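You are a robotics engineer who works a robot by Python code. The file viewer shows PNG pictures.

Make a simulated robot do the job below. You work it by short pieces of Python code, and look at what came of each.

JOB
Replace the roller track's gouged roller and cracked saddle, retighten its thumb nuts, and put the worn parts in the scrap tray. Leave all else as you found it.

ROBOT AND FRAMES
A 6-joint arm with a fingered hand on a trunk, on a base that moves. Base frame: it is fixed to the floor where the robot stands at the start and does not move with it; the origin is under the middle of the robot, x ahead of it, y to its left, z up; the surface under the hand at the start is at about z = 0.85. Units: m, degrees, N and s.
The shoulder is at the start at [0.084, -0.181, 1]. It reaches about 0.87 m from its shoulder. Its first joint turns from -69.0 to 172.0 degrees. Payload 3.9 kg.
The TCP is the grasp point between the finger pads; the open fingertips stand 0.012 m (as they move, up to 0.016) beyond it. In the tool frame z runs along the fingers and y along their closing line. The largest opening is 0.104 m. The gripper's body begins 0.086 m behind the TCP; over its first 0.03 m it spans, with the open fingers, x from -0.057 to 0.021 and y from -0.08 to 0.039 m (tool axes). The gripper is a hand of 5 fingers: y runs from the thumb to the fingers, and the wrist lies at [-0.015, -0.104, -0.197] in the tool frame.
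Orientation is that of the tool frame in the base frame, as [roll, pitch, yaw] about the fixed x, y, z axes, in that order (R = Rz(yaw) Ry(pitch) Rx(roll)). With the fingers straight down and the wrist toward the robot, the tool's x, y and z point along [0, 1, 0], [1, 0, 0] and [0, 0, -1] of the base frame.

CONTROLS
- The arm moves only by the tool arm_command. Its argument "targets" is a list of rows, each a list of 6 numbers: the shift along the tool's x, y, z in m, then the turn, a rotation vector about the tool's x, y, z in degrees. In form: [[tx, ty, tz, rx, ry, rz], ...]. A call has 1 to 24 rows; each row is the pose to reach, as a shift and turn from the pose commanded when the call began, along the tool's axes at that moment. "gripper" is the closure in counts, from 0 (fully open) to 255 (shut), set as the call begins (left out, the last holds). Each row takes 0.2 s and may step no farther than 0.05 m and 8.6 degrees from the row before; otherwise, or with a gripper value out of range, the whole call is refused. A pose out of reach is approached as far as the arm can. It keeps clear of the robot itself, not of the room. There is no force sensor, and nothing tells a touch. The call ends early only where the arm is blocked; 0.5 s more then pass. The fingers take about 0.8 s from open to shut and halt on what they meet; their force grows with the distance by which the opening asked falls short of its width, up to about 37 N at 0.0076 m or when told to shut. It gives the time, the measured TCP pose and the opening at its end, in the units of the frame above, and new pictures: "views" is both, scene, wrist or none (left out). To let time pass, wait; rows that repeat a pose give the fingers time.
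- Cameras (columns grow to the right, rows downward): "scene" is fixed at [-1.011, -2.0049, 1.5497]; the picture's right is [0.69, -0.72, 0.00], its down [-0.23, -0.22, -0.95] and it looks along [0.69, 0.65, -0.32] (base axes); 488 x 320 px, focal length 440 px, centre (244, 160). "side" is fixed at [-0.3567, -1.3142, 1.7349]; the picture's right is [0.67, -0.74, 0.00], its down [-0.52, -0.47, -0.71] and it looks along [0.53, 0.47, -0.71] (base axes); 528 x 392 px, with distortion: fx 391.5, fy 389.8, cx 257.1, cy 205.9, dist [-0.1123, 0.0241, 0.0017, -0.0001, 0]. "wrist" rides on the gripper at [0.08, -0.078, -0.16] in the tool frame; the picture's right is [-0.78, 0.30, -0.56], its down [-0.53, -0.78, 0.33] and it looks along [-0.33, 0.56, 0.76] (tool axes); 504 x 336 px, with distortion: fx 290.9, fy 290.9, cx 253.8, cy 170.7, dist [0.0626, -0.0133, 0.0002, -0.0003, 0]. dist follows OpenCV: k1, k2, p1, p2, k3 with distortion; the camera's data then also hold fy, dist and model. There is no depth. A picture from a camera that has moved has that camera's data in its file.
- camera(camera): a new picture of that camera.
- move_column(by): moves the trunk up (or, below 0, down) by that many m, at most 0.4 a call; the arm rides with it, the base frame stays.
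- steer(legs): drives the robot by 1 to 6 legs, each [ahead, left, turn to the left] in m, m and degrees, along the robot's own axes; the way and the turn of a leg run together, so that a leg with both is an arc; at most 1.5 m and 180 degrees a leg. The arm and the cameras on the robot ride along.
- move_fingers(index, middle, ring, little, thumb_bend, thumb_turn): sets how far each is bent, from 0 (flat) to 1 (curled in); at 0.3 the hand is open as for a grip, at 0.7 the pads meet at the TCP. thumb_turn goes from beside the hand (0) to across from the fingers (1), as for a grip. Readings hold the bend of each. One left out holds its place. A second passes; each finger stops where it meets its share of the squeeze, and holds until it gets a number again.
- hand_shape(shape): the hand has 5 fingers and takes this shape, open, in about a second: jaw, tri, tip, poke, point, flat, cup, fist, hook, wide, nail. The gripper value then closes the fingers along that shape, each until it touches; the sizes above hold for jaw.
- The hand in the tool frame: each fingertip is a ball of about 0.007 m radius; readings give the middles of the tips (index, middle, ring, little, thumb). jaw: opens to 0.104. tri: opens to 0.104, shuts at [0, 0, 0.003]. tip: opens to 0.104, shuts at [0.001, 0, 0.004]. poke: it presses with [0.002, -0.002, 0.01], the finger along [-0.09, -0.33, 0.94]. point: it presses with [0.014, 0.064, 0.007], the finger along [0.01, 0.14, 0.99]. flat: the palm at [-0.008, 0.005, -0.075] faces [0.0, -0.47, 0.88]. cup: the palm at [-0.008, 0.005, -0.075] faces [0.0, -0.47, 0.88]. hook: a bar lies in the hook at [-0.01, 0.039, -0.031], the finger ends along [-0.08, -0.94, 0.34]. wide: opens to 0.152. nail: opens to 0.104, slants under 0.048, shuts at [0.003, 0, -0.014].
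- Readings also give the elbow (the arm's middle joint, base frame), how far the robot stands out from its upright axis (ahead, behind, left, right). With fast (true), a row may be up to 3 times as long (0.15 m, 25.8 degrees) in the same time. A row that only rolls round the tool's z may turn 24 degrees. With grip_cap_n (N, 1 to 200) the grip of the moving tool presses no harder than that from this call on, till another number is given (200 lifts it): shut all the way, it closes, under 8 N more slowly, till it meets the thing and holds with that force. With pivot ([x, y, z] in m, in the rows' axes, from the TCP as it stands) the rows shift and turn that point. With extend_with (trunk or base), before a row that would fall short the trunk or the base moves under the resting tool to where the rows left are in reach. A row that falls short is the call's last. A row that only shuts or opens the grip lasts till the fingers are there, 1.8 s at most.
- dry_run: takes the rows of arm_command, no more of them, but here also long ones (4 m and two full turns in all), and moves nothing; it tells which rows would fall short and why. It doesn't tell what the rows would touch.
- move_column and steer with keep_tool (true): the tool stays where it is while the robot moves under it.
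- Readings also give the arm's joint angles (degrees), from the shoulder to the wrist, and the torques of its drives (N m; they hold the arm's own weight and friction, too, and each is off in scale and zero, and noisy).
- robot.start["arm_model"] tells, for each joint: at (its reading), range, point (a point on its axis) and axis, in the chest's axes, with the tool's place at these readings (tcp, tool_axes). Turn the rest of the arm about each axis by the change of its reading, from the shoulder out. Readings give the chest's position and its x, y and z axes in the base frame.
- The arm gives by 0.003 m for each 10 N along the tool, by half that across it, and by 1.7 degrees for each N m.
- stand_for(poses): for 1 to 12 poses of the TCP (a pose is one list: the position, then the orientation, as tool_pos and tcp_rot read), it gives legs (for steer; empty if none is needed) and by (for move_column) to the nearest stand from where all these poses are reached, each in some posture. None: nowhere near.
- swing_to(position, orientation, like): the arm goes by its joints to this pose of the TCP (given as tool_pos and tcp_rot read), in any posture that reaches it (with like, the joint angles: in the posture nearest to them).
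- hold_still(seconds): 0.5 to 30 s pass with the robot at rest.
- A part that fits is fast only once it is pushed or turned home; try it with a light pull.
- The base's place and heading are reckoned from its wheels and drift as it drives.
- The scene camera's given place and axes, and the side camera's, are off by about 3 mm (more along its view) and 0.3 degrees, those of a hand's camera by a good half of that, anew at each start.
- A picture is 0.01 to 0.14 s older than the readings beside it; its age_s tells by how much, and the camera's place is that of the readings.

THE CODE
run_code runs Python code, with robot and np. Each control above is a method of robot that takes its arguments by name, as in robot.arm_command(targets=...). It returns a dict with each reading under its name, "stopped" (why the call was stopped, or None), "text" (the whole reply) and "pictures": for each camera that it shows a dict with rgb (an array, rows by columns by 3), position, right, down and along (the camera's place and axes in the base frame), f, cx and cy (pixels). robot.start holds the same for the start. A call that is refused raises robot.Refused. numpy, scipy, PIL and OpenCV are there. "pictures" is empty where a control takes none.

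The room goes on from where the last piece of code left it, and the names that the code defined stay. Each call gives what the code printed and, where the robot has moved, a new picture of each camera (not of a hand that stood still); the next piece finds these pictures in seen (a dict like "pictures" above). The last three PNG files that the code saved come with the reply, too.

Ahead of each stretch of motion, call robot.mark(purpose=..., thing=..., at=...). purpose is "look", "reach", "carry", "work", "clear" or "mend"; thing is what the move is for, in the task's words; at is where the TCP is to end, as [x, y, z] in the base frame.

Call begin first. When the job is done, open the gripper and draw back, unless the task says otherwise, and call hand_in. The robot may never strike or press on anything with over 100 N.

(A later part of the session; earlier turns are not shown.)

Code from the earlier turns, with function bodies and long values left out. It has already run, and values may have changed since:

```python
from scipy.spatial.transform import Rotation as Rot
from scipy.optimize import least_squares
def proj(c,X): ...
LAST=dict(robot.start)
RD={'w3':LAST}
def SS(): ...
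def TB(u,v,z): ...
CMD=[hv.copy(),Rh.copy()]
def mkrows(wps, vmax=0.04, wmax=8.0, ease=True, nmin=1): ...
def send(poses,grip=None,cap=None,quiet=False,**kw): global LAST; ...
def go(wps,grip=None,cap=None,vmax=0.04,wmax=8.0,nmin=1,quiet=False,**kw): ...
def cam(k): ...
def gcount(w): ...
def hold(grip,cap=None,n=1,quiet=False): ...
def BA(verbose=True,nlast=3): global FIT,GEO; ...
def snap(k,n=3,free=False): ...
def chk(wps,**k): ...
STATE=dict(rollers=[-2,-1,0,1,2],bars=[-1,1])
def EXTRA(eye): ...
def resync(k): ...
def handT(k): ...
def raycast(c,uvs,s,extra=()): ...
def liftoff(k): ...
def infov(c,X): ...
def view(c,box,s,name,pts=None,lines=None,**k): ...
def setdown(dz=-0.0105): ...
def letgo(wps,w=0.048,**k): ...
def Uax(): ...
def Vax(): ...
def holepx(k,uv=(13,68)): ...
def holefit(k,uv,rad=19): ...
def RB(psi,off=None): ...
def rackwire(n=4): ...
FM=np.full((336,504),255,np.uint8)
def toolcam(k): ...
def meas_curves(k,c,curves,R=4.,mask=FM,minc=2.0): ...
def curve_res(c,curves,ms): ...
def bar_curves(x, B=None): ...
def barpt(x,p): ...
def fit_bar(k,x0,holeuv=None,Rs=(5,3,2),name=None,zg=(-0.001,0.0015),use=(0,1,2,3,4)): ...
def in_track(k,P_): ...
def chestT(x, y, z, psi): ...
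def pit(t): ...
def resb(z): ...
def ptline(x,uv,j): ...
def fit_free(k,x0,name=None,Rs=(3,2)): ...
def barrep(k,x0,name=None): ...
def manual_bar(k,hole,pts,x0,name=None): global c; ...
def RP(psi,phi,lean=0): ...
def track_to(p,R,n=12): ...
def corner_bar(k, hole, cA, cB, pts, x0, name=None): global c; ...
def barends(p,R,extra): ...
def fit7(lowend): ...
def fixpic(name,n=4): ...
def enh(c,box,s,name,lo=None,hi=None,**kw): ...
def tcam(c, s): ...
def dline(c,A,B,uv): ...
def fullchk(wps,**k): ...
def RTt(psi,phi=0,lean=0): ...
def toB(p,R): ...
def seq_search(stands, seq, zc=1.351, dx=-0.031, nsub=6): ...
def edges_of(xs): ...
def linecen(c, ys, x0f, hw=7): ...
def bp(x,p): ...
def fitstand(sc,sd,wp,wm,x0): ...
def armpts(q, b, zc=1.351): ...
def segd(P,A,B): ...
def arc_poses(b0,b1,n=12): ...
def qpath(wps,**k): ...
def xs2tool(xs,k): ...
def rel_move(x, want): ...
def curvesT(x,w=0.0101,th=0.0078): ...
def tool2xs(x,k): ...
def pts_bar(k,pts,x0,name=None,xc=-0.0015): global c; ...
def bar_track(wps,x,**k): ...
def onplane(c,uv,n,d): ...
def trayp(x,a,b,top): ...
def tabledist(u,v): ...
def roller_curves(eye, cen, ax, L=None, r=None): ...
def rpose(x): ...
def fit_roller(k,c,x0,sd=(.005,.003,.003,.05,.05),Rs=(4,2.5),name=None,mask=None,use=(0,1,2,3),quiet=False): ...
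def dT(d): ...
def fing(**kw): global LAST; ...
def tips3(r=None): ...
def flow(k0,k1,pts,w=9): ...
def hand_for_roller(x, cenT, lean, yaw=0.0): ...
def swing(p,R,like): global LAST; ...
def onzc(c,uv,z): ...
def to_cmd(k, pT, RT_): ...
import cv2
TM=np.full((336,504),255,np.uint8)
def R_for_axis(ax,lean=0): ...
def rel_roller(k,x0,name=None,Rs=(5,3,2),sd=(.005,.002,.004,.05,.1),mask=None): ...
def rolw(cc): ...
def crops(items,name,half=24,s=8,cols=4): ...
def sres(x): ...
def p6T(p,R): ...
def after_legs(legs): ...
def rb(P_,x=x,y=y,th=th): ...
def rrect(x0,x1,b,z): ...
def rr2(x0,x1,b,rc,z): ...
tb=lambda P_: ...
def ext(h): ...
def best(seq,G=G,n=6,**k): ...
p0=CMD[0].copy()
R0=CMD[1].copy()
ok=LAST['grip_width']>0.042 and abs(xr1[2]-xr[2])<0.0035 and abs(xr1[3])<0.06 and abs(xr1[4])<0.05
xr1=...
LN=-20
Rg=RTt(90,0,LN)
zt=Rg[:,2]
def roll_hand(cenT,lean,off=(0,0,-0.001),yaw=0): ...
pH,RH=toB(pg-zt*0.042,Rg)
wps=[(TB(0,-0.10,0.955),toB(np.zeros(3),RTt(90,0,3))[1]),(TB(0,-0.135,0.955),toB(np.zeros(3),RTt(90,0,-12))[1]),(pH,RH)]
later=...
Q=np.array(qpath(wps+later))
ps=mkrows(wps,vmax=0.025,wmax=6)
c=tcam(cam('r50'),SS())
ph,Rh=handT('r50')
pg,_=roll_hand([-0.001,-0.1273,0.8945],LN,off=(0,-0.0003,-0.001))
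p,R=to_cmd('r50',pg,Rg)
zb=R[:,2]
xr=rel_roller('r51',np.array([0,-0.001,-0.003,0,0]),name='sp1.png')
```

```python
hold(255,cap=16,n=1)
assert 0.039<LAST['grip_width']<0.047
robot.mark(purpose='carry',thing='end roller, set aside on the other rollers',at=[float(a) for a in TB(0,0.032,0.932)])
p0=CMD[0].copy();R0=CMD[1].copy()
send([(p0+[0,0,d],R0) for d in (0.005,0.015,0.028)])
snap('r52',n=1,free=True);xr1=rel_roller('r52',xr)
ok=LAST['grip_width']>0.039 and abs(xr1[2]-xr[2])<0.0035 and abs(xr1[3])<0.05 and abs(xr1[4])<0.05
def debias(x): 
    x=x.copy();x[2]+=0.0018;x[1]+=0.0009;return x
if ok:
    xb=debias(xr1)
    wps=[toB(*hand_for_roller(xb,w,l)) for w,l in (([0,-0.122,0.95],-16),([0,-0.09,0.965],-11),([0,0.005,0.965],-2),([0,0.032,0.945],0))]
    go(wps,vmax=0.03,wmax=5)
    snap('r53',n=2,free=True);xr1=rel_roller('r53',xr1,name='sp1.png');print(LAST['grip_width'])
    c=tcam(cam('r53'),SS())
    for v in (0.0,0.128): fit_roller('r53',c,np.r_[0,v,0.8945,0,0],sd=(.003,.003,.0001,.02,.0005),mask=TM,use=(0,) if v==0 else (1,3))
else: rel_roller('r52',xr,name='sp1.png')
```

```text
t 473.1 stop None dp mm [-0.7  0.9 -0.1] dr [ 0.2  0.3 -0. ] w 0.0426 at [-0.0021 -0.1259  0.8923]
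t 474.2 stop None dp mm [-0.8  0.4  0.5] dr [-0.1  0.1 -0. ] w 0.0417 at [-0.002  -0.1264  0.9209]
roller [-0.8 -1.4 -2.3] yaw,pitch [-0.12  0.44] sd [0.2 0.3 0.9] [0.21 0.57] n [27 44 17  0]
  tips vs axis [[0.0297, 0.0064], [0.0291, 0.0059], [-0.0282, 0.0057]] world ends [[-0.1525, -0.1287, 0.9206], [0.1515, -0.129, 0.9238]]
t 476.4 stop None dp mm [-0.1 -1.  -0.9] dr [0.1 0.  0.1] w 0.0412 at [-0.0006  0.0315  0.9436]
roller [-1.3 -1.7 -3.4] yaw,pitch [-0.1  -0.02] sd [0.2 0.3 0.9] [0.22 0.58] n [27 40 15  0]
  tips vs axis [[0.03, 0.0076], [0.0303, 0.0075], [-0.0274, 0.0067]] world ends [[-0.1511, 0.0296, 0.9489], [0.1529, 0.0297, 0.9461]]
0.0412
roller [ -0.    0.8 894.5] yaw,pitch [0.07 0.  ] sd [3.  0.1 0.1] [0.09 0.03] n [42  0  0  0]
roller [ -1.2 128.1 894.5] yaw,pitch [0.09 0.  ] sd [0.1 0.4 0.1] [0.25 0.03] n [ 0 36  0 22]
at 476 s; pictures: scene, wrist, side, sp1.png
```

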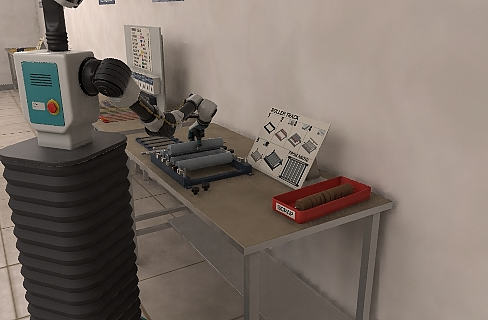

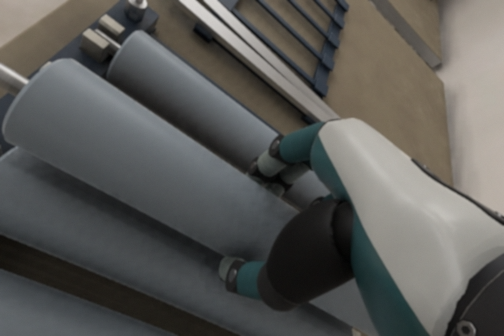

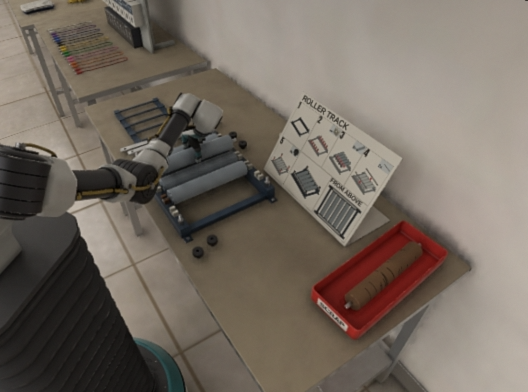

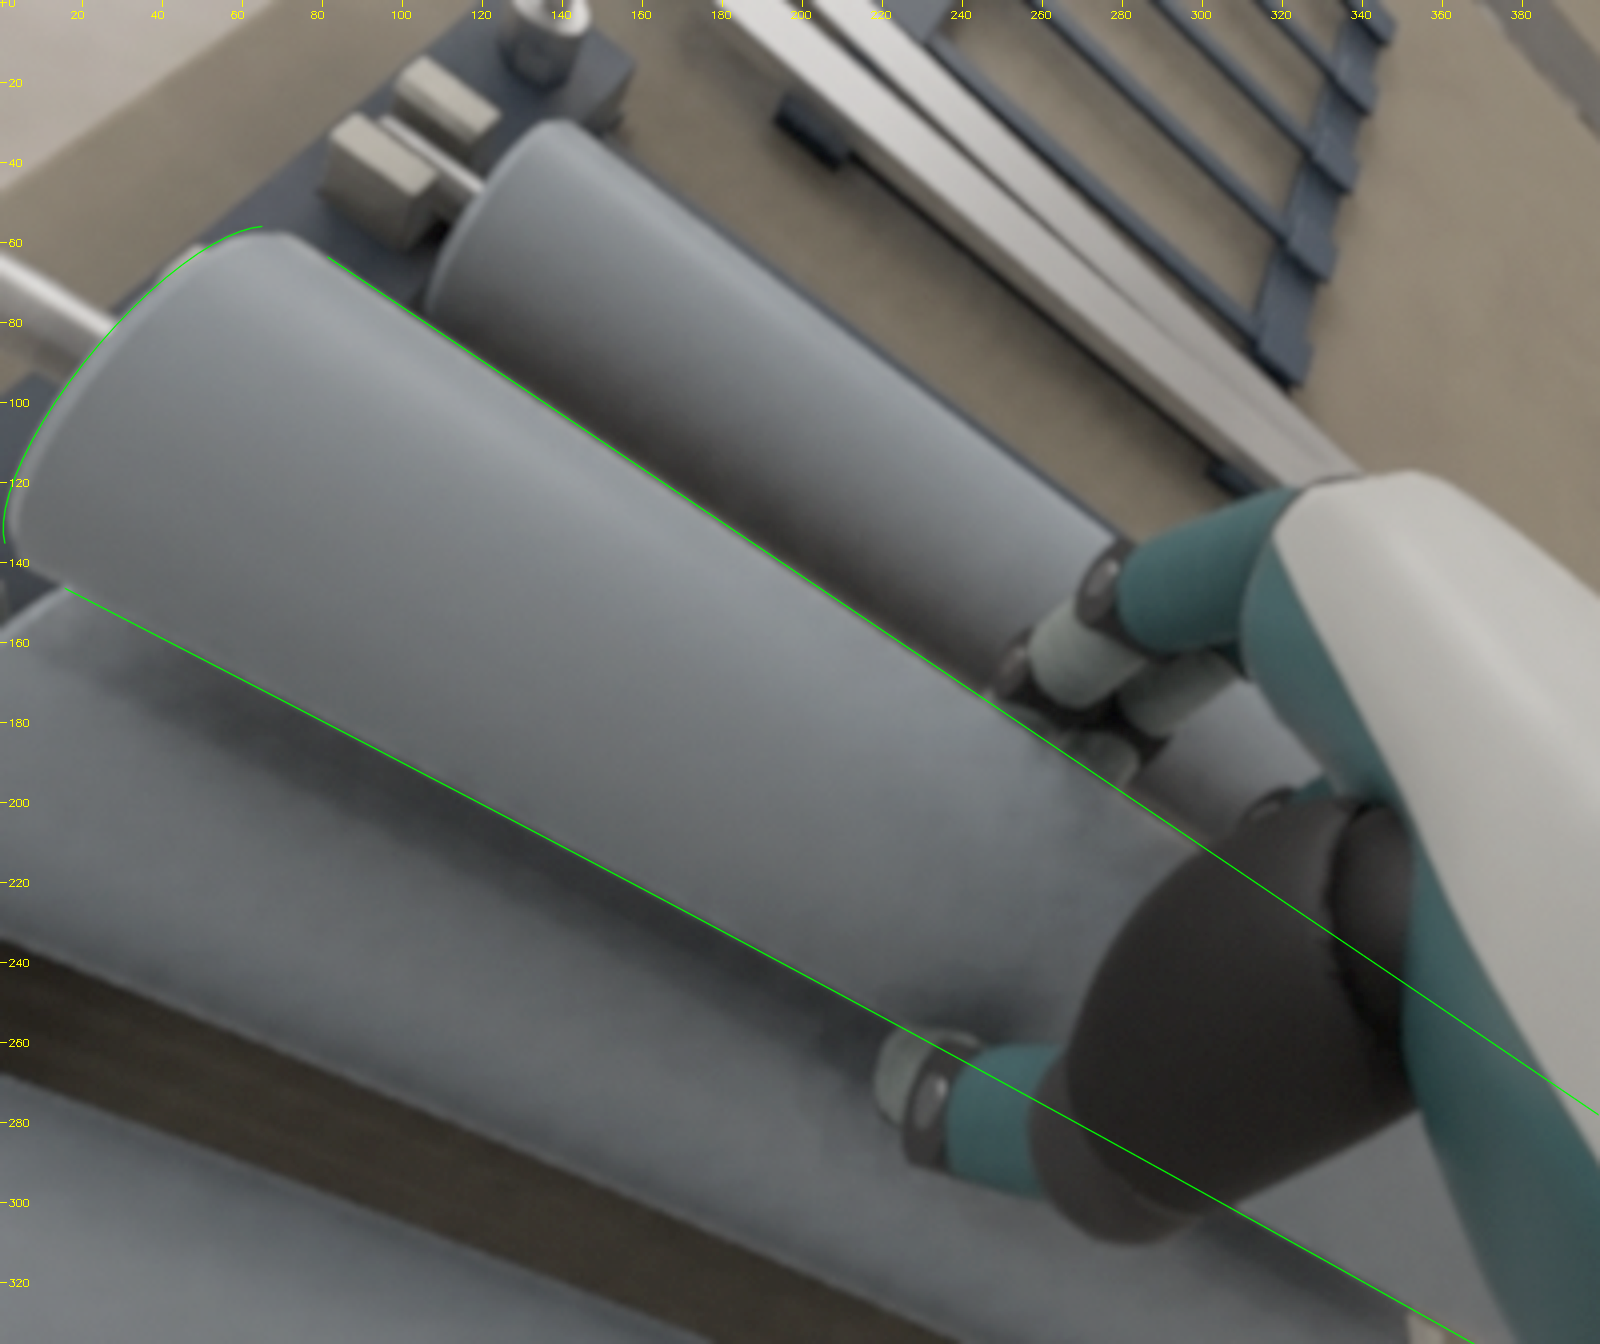

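```python
p0=CMD[0].copy();R0=CMD[1].copy();p1=p0+dT([-0.0005,0.0015,0])
send([(p1+[0,0,-d],R0) for d in (0.005,0.010,0.0125)])
p0=CMD[0].copy()
robot.mark(purpose='clear',thing='end roller',at=[float(a) for a in p0+[0,0,0.05]])
send([(p0,R0),(p0+[0,0,0.001],R0),(p0+[0,0,0.012],R0),(p0+[0,0,0.034],R0)],grip=gcount(0.0505))
STATE['rollers']=[-1,0,1,2];STATE['rack']=[(0.032,0.932)]
pg,_=roll_hand([-0.001,-0.0635,0.8945],LN);pH,RH=toB(pg-zt*0.042,Rg)
robot.mark(purpose='reach',thing='roller over the cracked saddle',at=[float(a) for a in TB(*pg)])
wps=[(TB(0,0.02,0.985),toB(np.zeros(3),RTt(90,0,-3))[1]),(TB(0,-0.06,0.98),toB(np.zeros(3),RTt(90,0,-14))[1]),(pH,RH)]
go(wps,vmax=0.03,wmax=6)
snap('r54',n=3,free=True);c=tcam(cam('r54'),SS())
fit_roller('r54',c,np.r_[0,0.032,0.932,0,0],sd=(.003,.003,.002,.02,.01),mask=TM,use=(1,3))
x4=fit_roller('r54',c,np.r_[0,-0.063,0.8945,0,0],sd=(.003,.003,.0001,.02,.0005),mask=TM,name='sp0.png')
```

```text
t 477.6 stop None dp mm [ 0.4  0.3 -0. ] dr [ 0.1 -0.1  0.1] w 0.0412 at [-0.001   0.0344  0.932 ]
t 479.4 stop None dp mm [ 1.3  0.5 -0.3] dr [ 0.1 -0.1 -0. ] w 0.051 at [-0.0002  0.0348  0.9657]
t 481.3 stop None dp mm [-1.3 -0.9 -0.8] dr [ 0.   0.1 -0.1] w 0.0505 at [-0.002  -0.0787  0.9322]
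roller [  0.1  32.4 933.1] yaw,pitch [-0.8  -0.53] sd [0.6 2.5 1. ] [0.89 0.37] n [ 0 36  0 16]
roller [ -1.8 -61.5 894.5] yaw,pitch [ 0.27 -0.01] sd [0.2 0.1 0.1] [0.07 0.03] n [45 45 12 12]
at 481 s; pictures: scene, wrist, side, sp0.png
```

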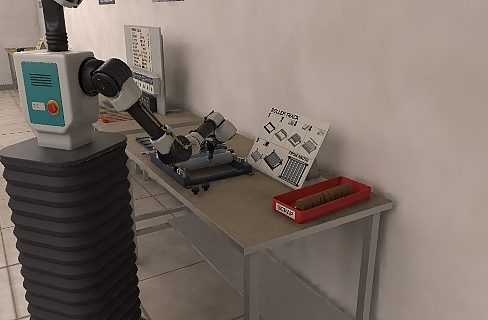

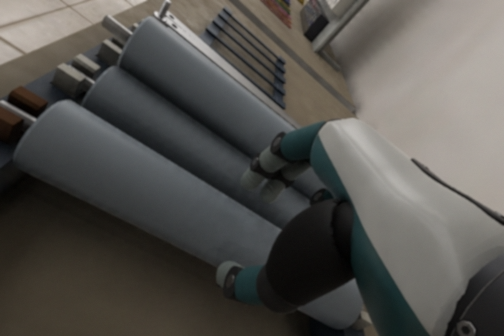

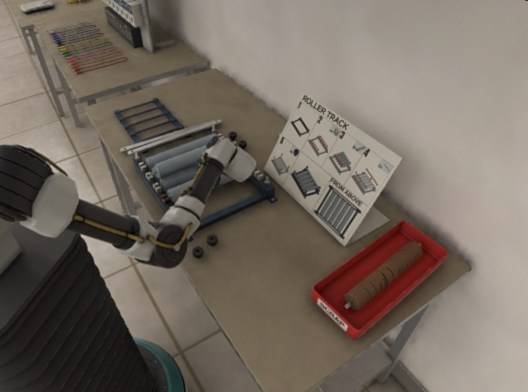

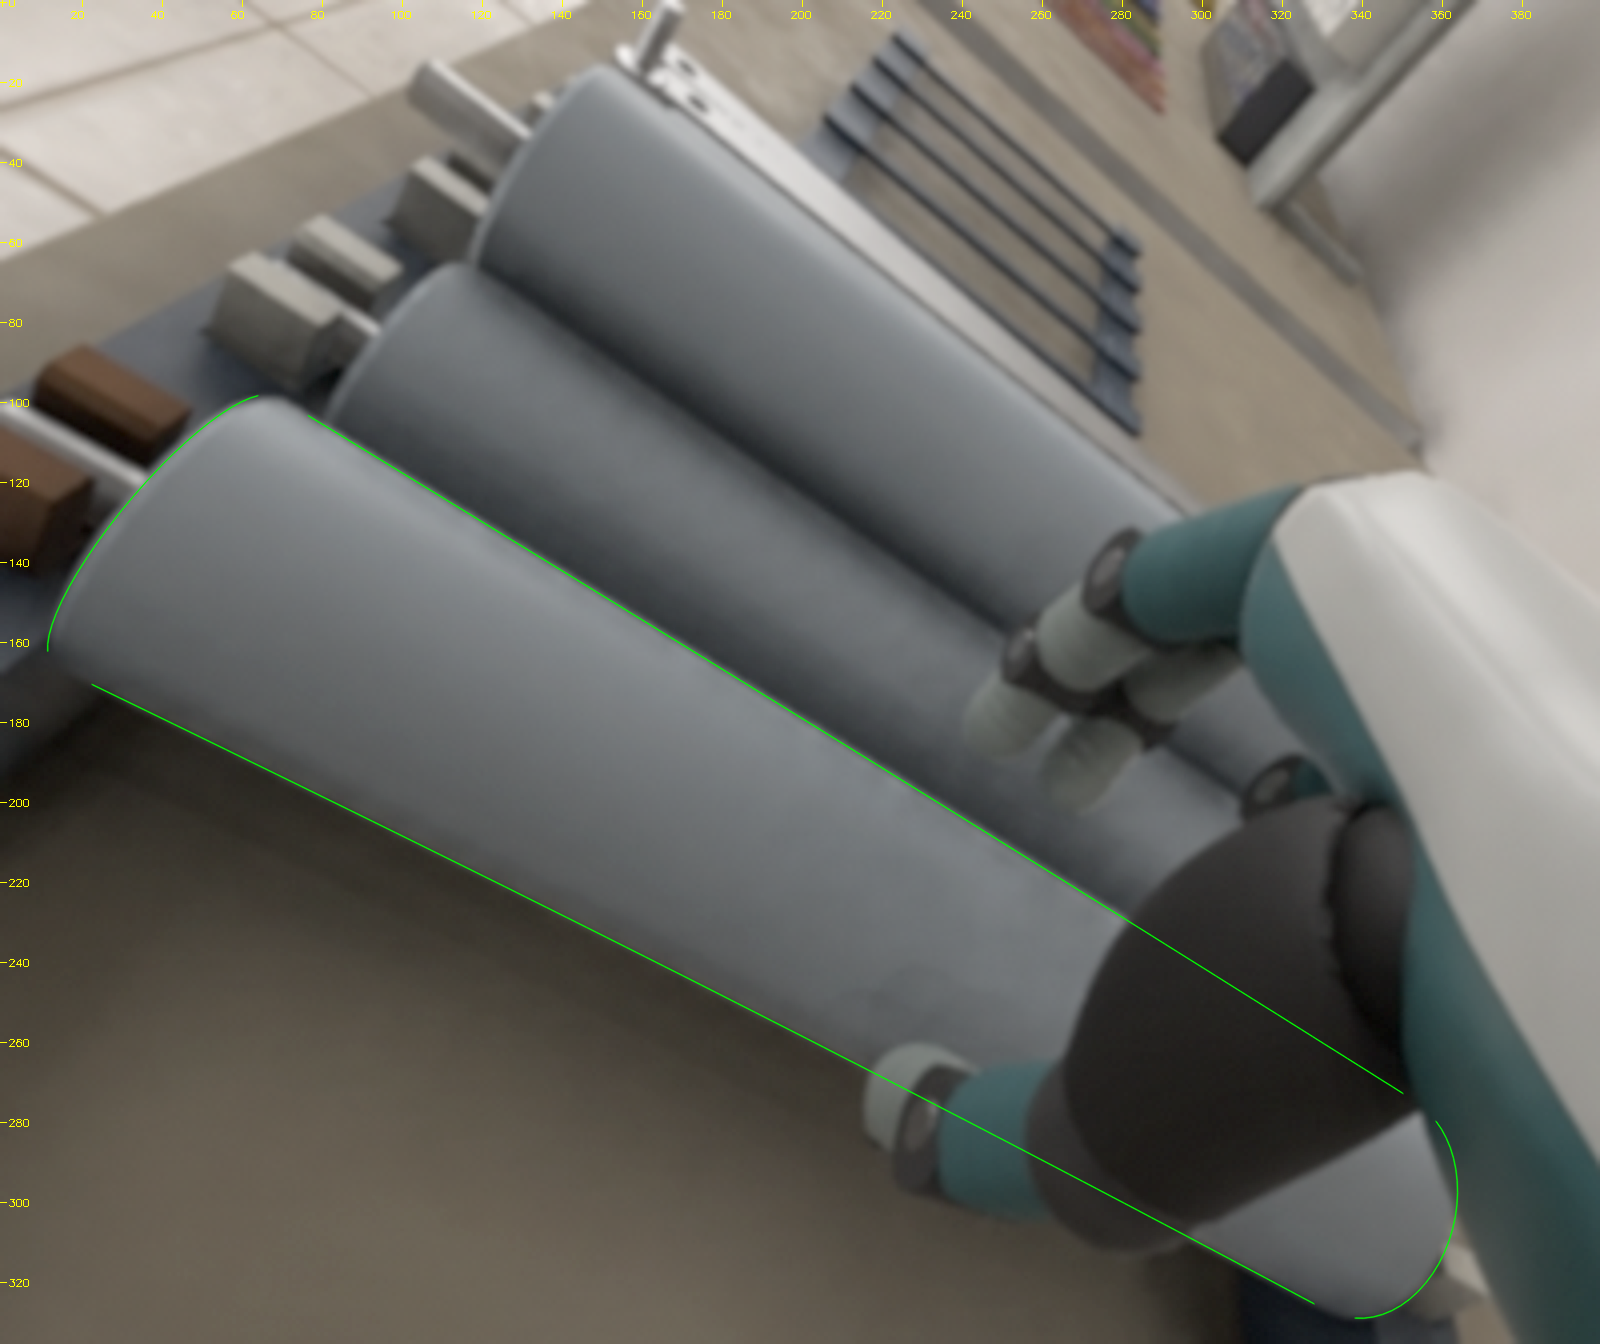

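```python
pg,_=roll_hand([-0.0017,-0.0622,0.8945],LN,off=(0,-0.0003,-0.001))
p,R=to_cmd('r54',pg,Rg);zb=R[:,2]
send([(p-zb*d,R) for d in (0.034,0.020,0.009,0.003,0)])
snap('r55',n=1,free=False);xr=rel_roller('r55',np.array([0,-0.001,-0.003,0,0]))
assert xr[2]<-0.0005 and abs(xr[1])<0.003
hold(255,cap=16,n=1)
assert 0.039<LAST['grip_width']<0.047
robot.mark(purpose='carry',thing='roller over the cracked saddle, set aside in the end seat',at=[float(a) for a in TB(0,-0.128,0.894)])
p0=CMD[0].copy();R0=CMD[1].copy()
send([(p0+[0,0,d],R0) for d in (0.005,0.015,0.026)])
snap('r56',n=1,free=True);xr1=rel_roller('r56',xr)
ok=LAST['grip_width']>0.039 and abs(xr1[2]-xr[2])<0.0035 and abs(xr1[3])<0.04 and abs(xr1[4])<0.03
if ok:
    xb=debias(xr1)
    wps=[toB(*hand_for_roller(xb,w,l)) for w,l in (([0,-0.075,0.925],LN),([0,-0.115,0.924],LN),([0,-0.1275,0.916],LN))]
    go(wps,vmax=0.025,wmax=5)
    snap('r57',n=3,free=True);xr1=rel_roller('r57',xr1,name='sp1.png');print(LAST['grip_width'])
    c=tcam(cam('r57'),SS())
    fit_roller('r57',c,np.r_[0,0,0.8945,0,0],sd=(.003,.003,.0001,.02,.0005),mask=TM,use=(1,3))
else: rel_roller('r56',xr,name='sp1.png')
```

```text
t 482.7 stop None dp mm [-0.2 -0.7  2.5] dr [ 0.1  0.2 -0.2] w 0.0506 at [-0.0008 -0.0614  0.8966]
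roller [ 1.2 -1.4 -1.4] yaw,pitch [-0.1   0.75] sd [0.2 0.3 0.9] [0.21 0.58] n [28 47 15  0]
  tips vs axis [[0.0345, 0.0049], [0.0328, 0.0051], [-0.0316, 0.0042]] world ends [[-0.1541, -0.0627, 0.8944], [0.1499, -0.0645, 0.8976]]
t 483.9 stop None dp mm [-0.7 -0.3  1.7] dr [ 0.1  0.2 -0.2] w 0.0426 at [-0.0014 -0.0612  0.8958]
t 485.8 stop None dp mm [-0.3 -0.5  1.9] dr [-0.   0.3 -0.2] w 0.0418 at [-0.0009 -0.0612  0.922 ]
roller [ 0.9 -1.9 -0.5] yaw,pitch [-0.47 -0.88] sd [0.2 0.3 0.9] [0.21 0.57] n [28 45 12  0]
  tips vs axis [[0.0306, 0.0054], [0.0302, 0.0048], [-0.0277, 0.003]] world ends [[-0.1529, -0.0643, 0.9232], [0.151, -0.0609, 0.9191]]
t 487.0 stop None dp mm [-0.6 -0.2  2.4] dr [0.2 0.1 0.2] w 0.0418 at [ 0.0004 -0.1274  0.9199]
roller [ 1.2 -1.5 -0.1] yaw,pitch [-0.34 -0.61] sd [0.2 0.3 0.9] [0.22 0.58] n [28 46 16  0]
  tips vs axis [[0.0302, 0.0049], [0.0298, 0.0044], [-0.028, 0.0026]] world ends [[-0.1519, -0.1286, 0.9188], [0.1521, -0.1293, 0.9191]]
0.0418
roller [ -1.7  -2.4 894.5] yaw,pitch [0.09 0.  ] sd [0.2 0.6 0.1] [0.39 0.03] n [ 0 38  0 20]
at 487 s; pictures: scene, wrist, side, sp1.png
```

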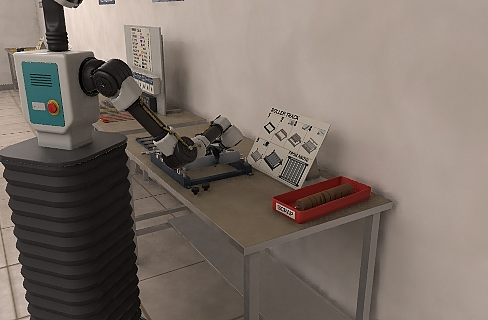

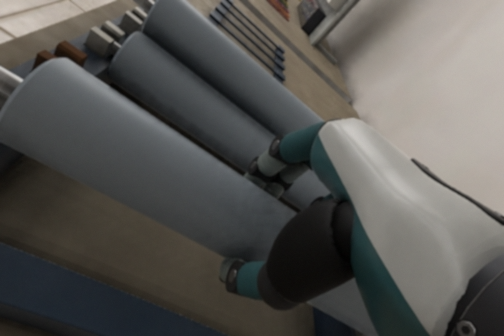

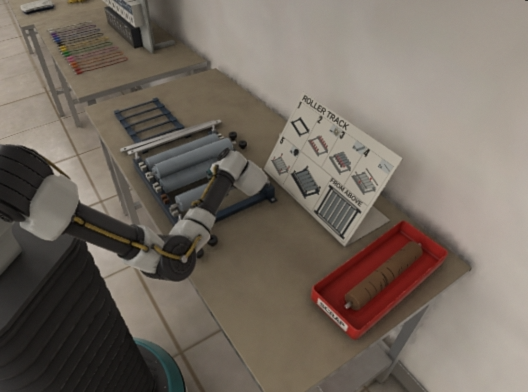

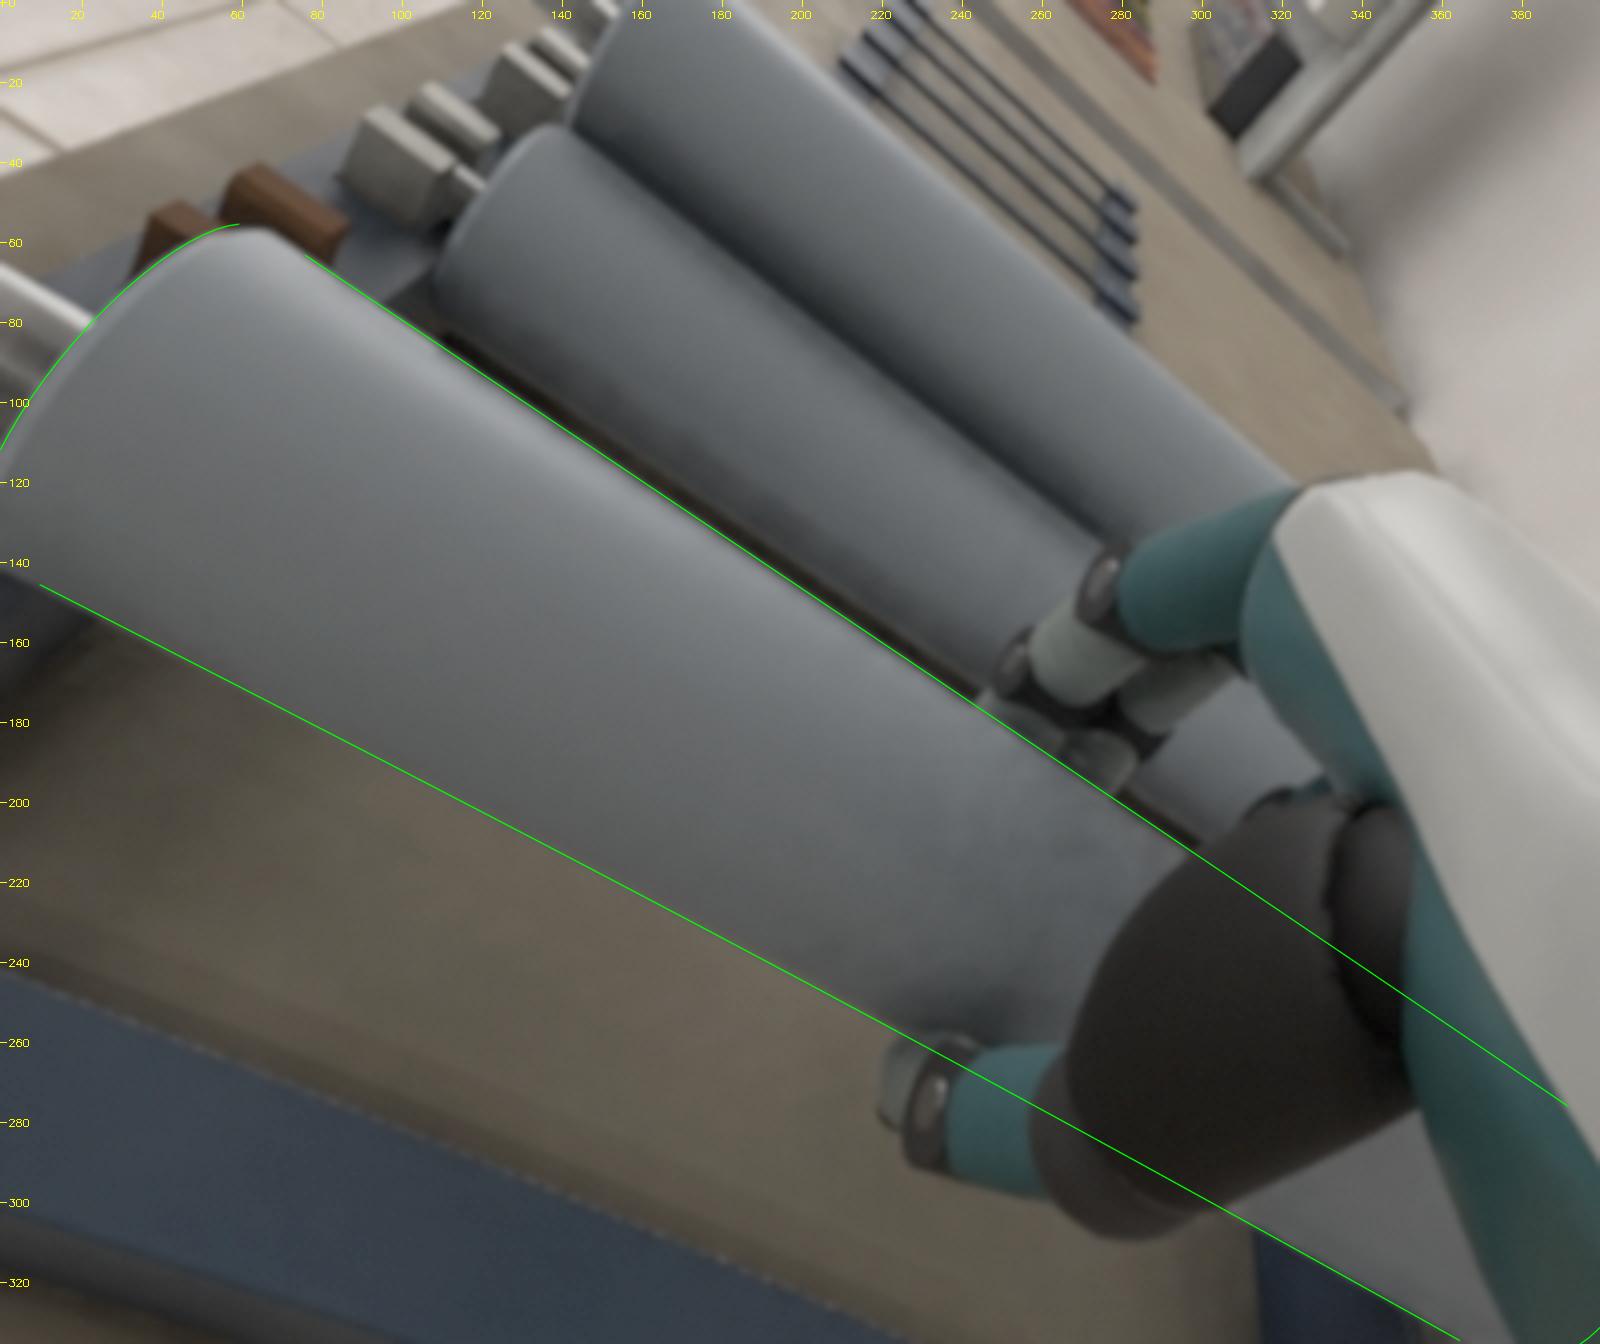

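```python
p0=CMD[0].copy();R0=CMD[1].copy();p1=p0+dT([-0.0003,0.0006,0])
send([(p1+[0,0,-d],R0) for d in (0.005,0.012,0.018,0.022,0.023)])
snap('r58',n=2,free=False);xr1=rel_roller('r58',xr1,name='sp1.png');print(LAST['joint torques'],RD['r57']['joint torques'])
sd_=fixpic('side');cd=tcam(sd_,FIT['S'][0]);enh(cd,(140,120,290,250),8,'a_side.png',lines=roller_curves(cd['position'],np.array([0,-0.128,0.8945]),np.array([1.,0,0])))
```

```text
t 488.4 stop None dp mm [ 1.  -0.   1.8] dr [0.2 0.1 0.3] w 0.0418 at [ 0.0015 -0.1262  0.8963]
roller [ 1.2 -1.3  0.1] yaw,pitch [-0.2  -0.83] sd [0.2 0.3 0.9] [0.21 0.58] n [28 44 14  0]
  tips vs axis [[0.0301, 0.0047], [0.0302, 0.004], [-0.0282, 0.0024]] world ends [[-0.152, -0.1276, 0.8966], [0.152, -0.1276, 0.8952]]
[14.79, 6.93, -0.22, 6.86, 0.53, 0.65, 0.07] [14.27, 7.79, 0.02, 6.91, 0.65, 0.73, 0.03]
at 488 s; pictures: scene, wrist, side, sp1.png, a_side.png
```

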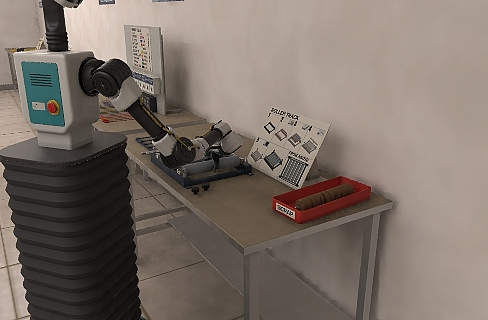

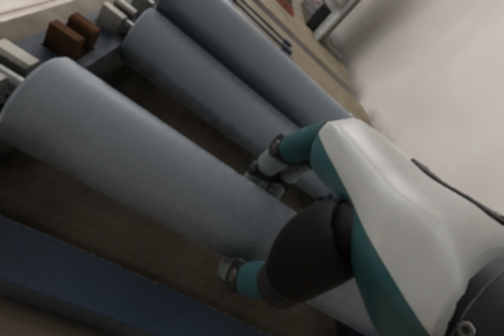

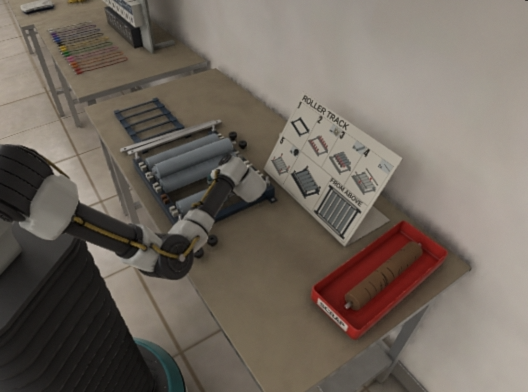

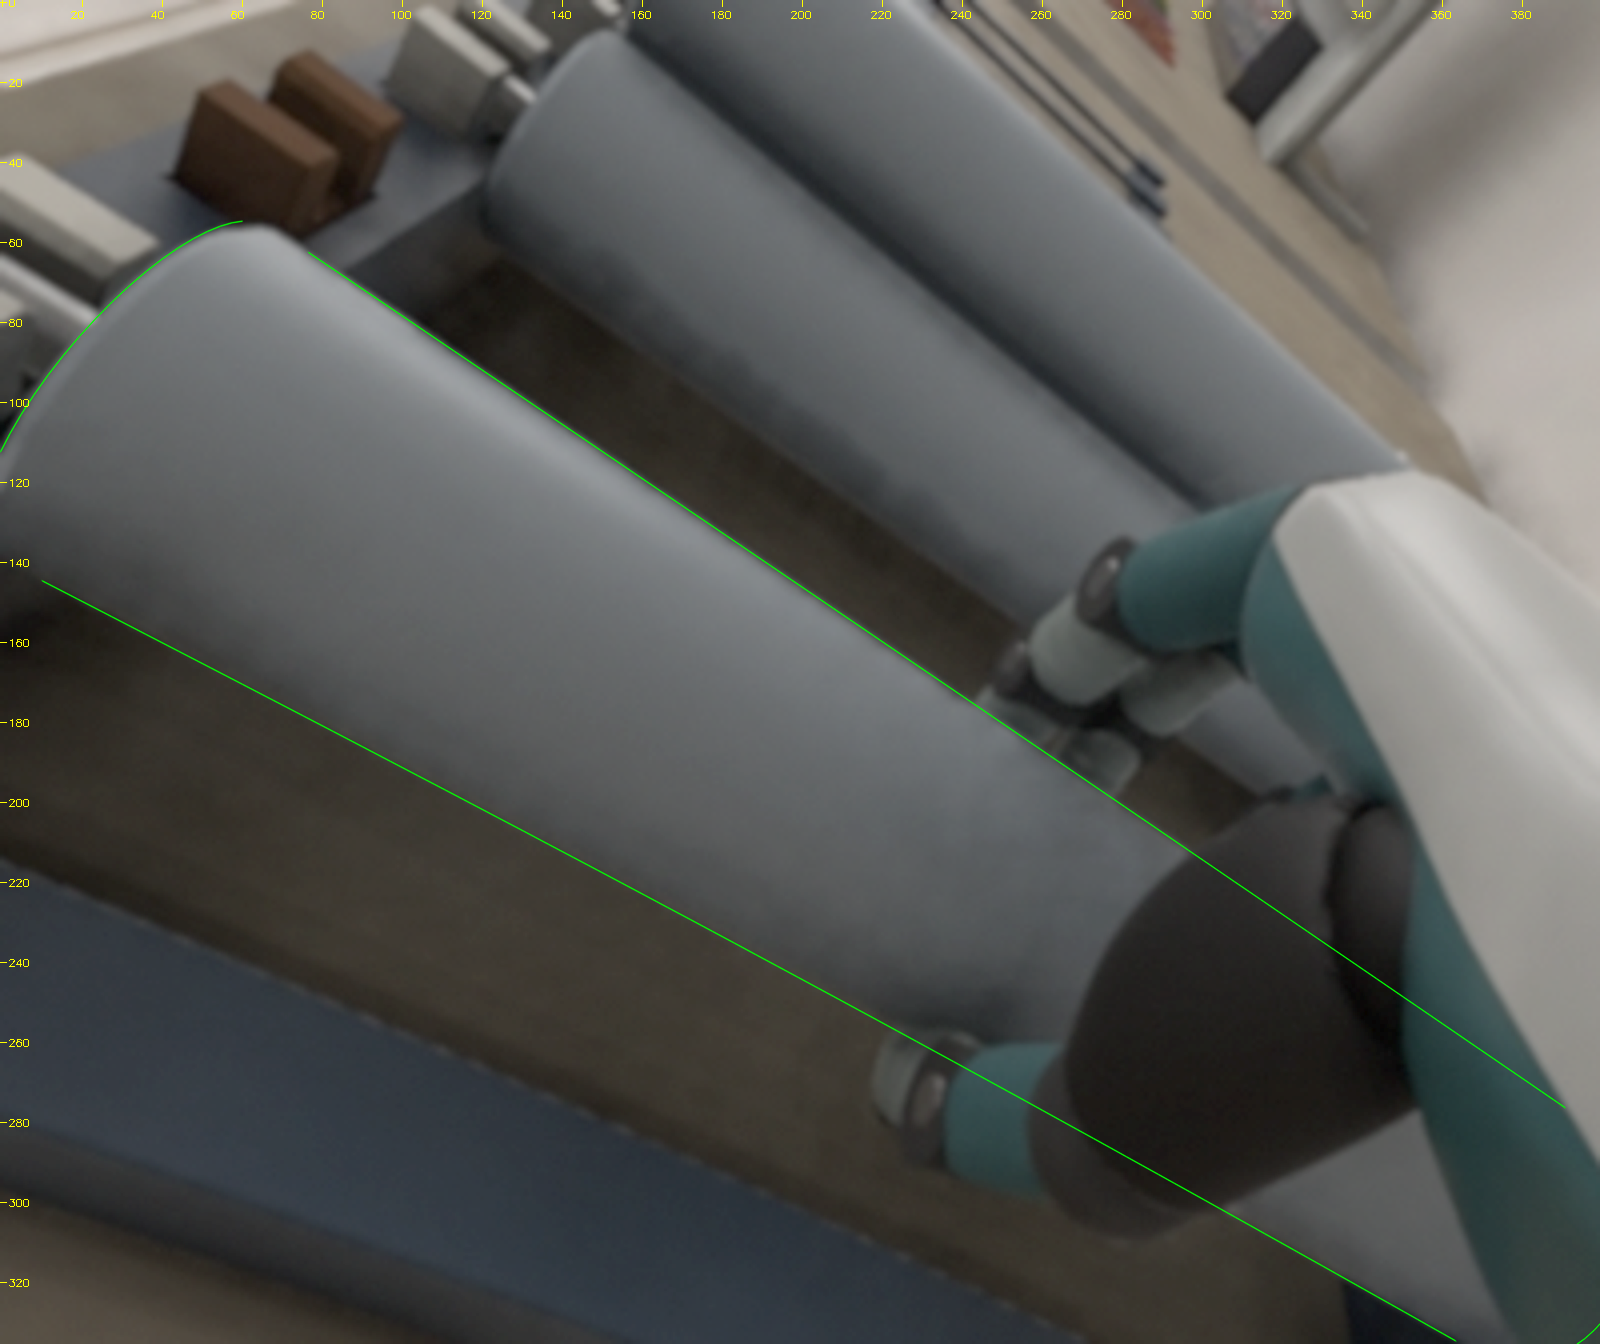

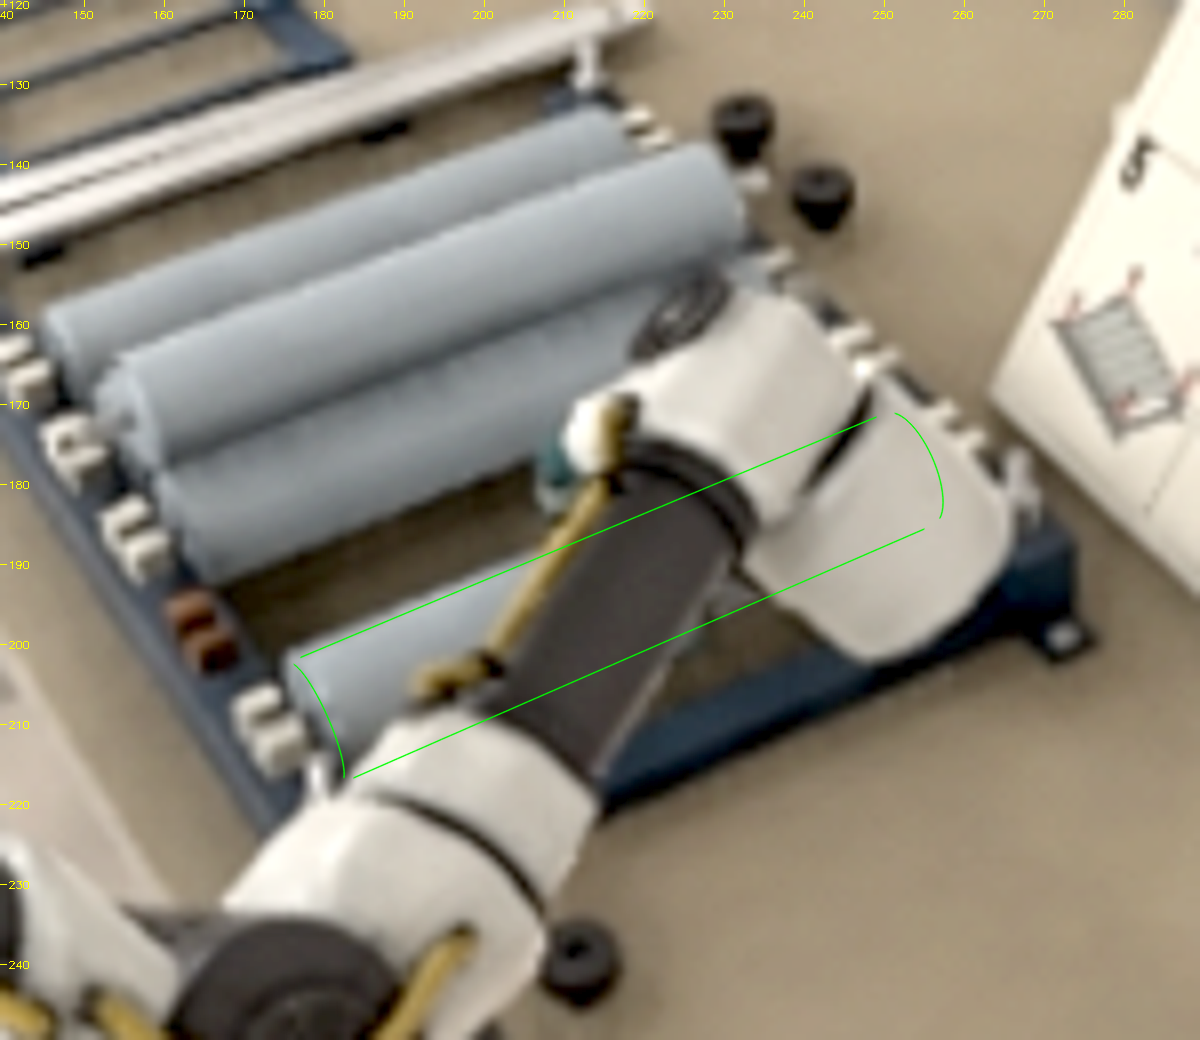

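```python
STATE['rollers']=[-2,0,1,2]
p0=CMD[0].copy();R0=CMD[1].copy();zb=R0[:,2]
robot.mark(purpose='clear',thing='roller set aside in the end seat',at=[float(a) for a in p0-zb*0.04])
send([(p0,R0),(p0,R0),(p0-zb*0.012,R0),(p0-zb*0.035,R0)],grip=gcount(0.052))
pH,RH=toB(np.array([-0.1523,-0.064,0.934]),RTt(90))
robot.mark(purpose='reach',thing='cracked saddle',at=[float(a) for a in pH-[0,0,0.033]])
wps=[toB(np.array([-0.02,-0.135,0.955]),RTt(90,0,-16)),toB(np.array([-0.125,-0.075,0.957]),RTt(90,0,-3)),(pH,RH)]
print(chk(wps+[(pH-[0,0,0.035],RH)]))
go(wps,grip=gcount(0.040),vmax=0.03,wmax=6)
snap('s0',n=4,free=True)
view(cam('s0'),(120,100,360,336),5,'a.png',ticks=10);print(handT('s0')[0],LAST['fingertips'])
```

```text
t 491.0 stop None dp mm [0.5 0.7 0.6] dr [0.2 0.1 0.2] w 0.053 at [ 0.0004 -0.1376  0.928 ]
{'margin': 21.4, 'elbow': -0.035, 'err': 0.0, 'q': [10.0, -1.0, 103.0, 27.0, -89.0, -46.0]}
t 492.9 stop None dp mm [-1.6 -0.5  2.1] dr [-0.   0.3 -0.2] w 0.0408 at [-0.1537 -0.0649  0.9361]
[-0.153  -0.0649  0.935 ] [[0.0093, 0.0276, 0.004], [-0.0087, 0.0269, 0.0038], [-0.0248, -0.0069, -0.0545], [-0.0357, -0.0076, -0.0609], [-0.0002, -0.0279, 0.0026]]
at 493 s; pictures: scene, wrist, side, a.png
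```

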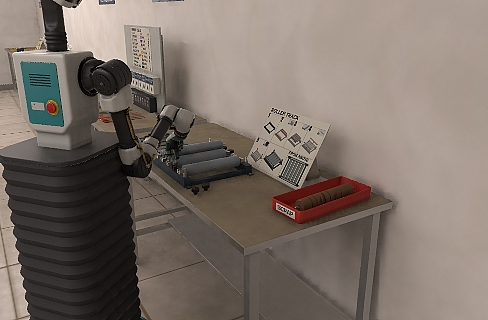

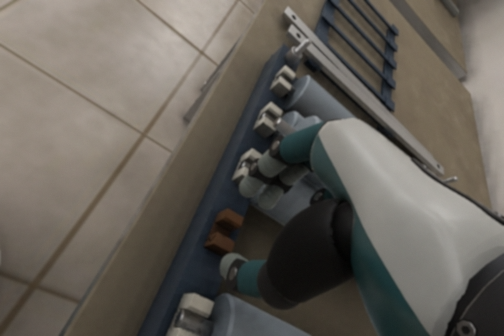

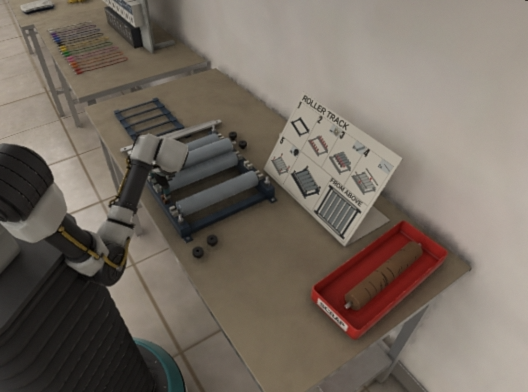

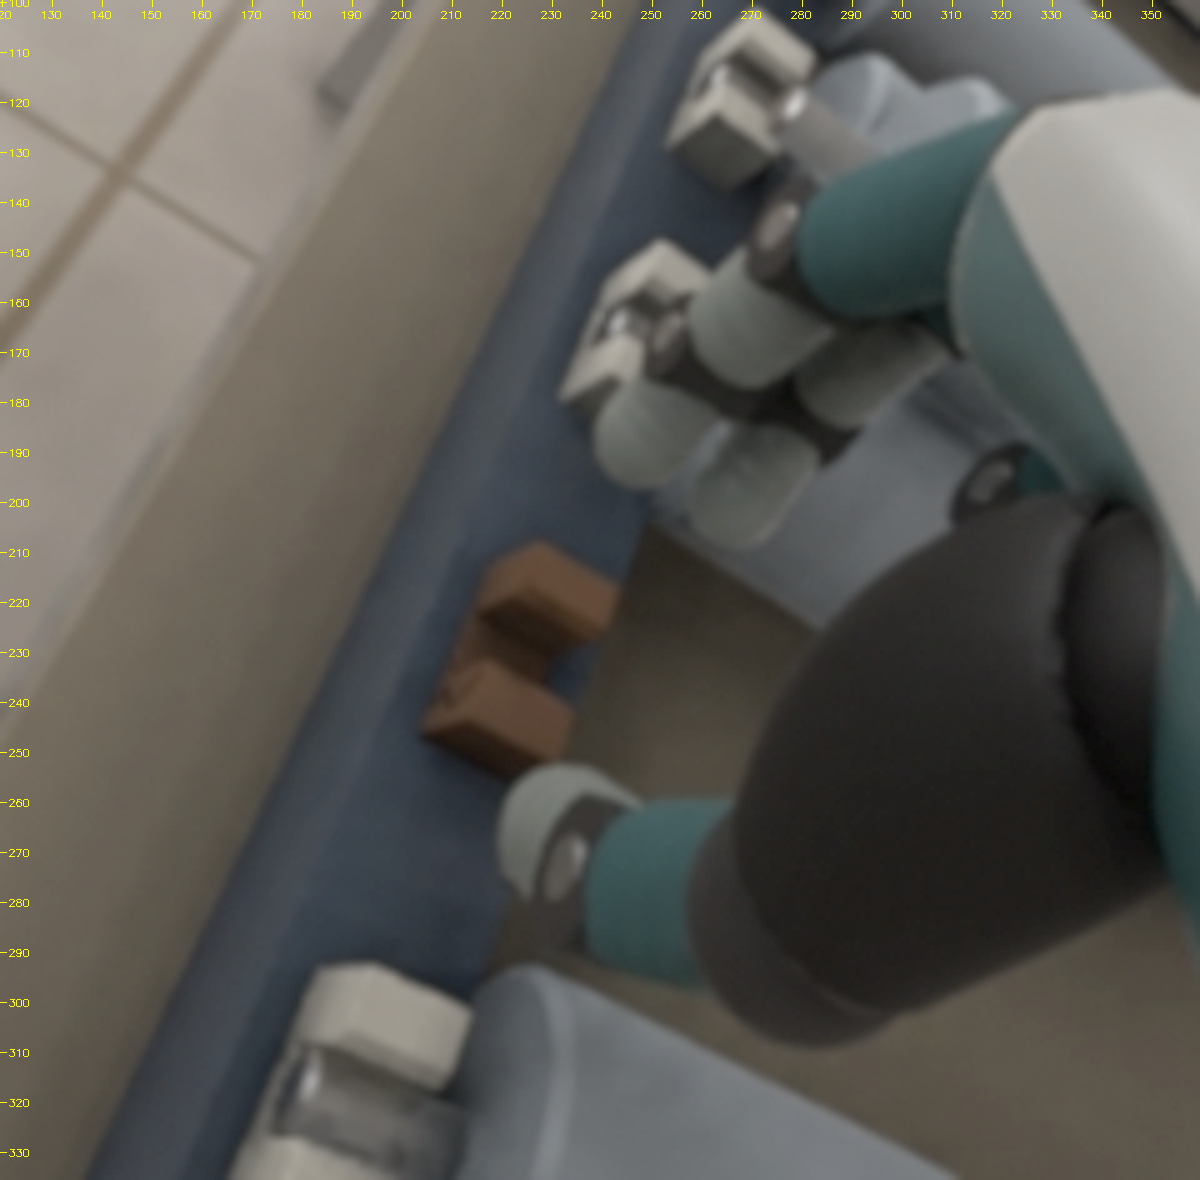

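```python
SA,SB,SH,SS_,SD=0.008,0.015,0.0286,0.00525,0.0135
def sad_edges():
    E=[]
    for s in (1,-1):
        b0,b1=s*SS_,s*SB
        E+=[((-SA,b1,0),(SA,b1,0)),((-SA,b0,0),(SA,b0,0)),((-SA,b0,-SD),(SA,b0,-SD)),((-SA,b1,-SH),(SA,b1,-SH))]
        for a in (SA,-SA): E+=[((a,b0,0),(a,b1,0)),((a,b1,0),(a,b1,-SH)),((a,b0,0),(a,b0,-SD))]
    for a in (SA,-SA): E+=[((a,-SS_,-SD),(a,SS_,-SD)),((a,-SB,-SH),(a,SB,-SH))]
    out=[]
    for A_,B_ in E:
        A_,B_=np.array(A_),np.array(B_);L=np.linalg.norm(B_-A_);n=max(int((L-0.003)/0.0012),3);out.append(A_+(B_-A_)*np.linspace(0.0015/L,1-0.0015/L,n)[:,None])
    return out
SE=sad_edges()
def sad_vis(eye,zmin=-1):
    boxes=[((-SA,SS_,-SD),(SA,SB,0)),((-SA,-SB,-SD),(SA,-SS_,0)),((-SA,-SB,-SH),(SA,SB,-SD))];out=[]
    for X in SE:
        d=eye-X;ok=X[:,2]>zmin
        for lo,hi in boxes:
            with np.errstate(divide='ignore',invalid='ignore'):
                t0=(np.array(lo)+1e-4-X)/d;t1=(np.array(hi)-1e-4-X)/d
            tn=np.minimum(t0,t1).max(1);tf=np.maximum(t0,t1).min(1);ok&=~((tn<tf)&(tf>0))
        if ok.sum()>=3: out.append(X[ok])
    return out
def sadR(x,R0): return Rot.from_rotvec(np.array(x[3:6]),degrees=True).as_matrix()@R0
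def fit_sad(k,c,x0,R0,sd,Rs=(3,2,1.5),mask=None,name=None,zmin=-1,box=None,minc=2.0):
    x=np.array(x0,float);mask=np.full((336,504),255,np.uint8) if mask is None else mask
    for R_ in Rs:
        V=sad_vis(sadR(x,R0).T@(c['position']-x[:3]),zmin);cur=lambda x:[x[:3]+X@sadR(x,R0).T for X in V]
        ms=meas_curves(k,c,cur(x),R_,mask,minc)
        def res(x):
            r=curve_res(c,cur(x),ms)/max(R_/2,1);return np.r_[np.sign(r)*0.7*np.sqrt(np.log1p((r/0.5)**2)),(x-x0)/np.array(sd)]
        f=least_squares(res,x,x_scale=[.001]*3+[1]*3);x=f.x
    s=np.sqrt(np.diag(np.linalg.inv(f.jac.T@f.jac)));print('saddle',np.round(x[:3]*1e3,1),np.round(x[3:],1),'sd',np.round(s[:3]*1e3,1),np.round(s[3:],1),'n',len(ms),'med',np.round(np.median(np.abs(curve_res(c,cur(x),ms))),2))
    if name:
        uv=proj(c,x[:3]+sadR(x,R0)@[0,0,-0.01])[0];b=box or (int(uv[0])-45,int(uv[1])-45,int(uv[0])+45,int(uv[1])+45);b=(max(b[0],0),max(b[1],0),min(b[2],504),min(b[3],336))
        enh(c,b,11,name,lines=cur(x),ticks=10)
    return x
def polymask(*polys):
    m=np.full((336,504),255,np.uint8)
    for P_ in polys: cv2.fillPoly(m,[np.array(P_,np.int32)],0)
    return m
c=tcam(cam('s0'),SS());M0=polymask([(216,262),(224,251),(240,250),(260,258),(260,300),(216,290)])
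xs0=fit_sad('s0',c,[-0.1523,-0.064,0.904,0,0,0],np.eye(3),[.003,.003,.0003,.3,.3,2],Rs=(4,3,2),mask=M0,name='a.png',zmin=-0.0175)
```

```text
saddle [-153.4  -63.   904. ] [-0.1  0.  -0.1] sd [0.2 0.2 0.3] [0.3 0.3 0.4] n 110 med 0.18
at 493 s; pictures: a.png
```

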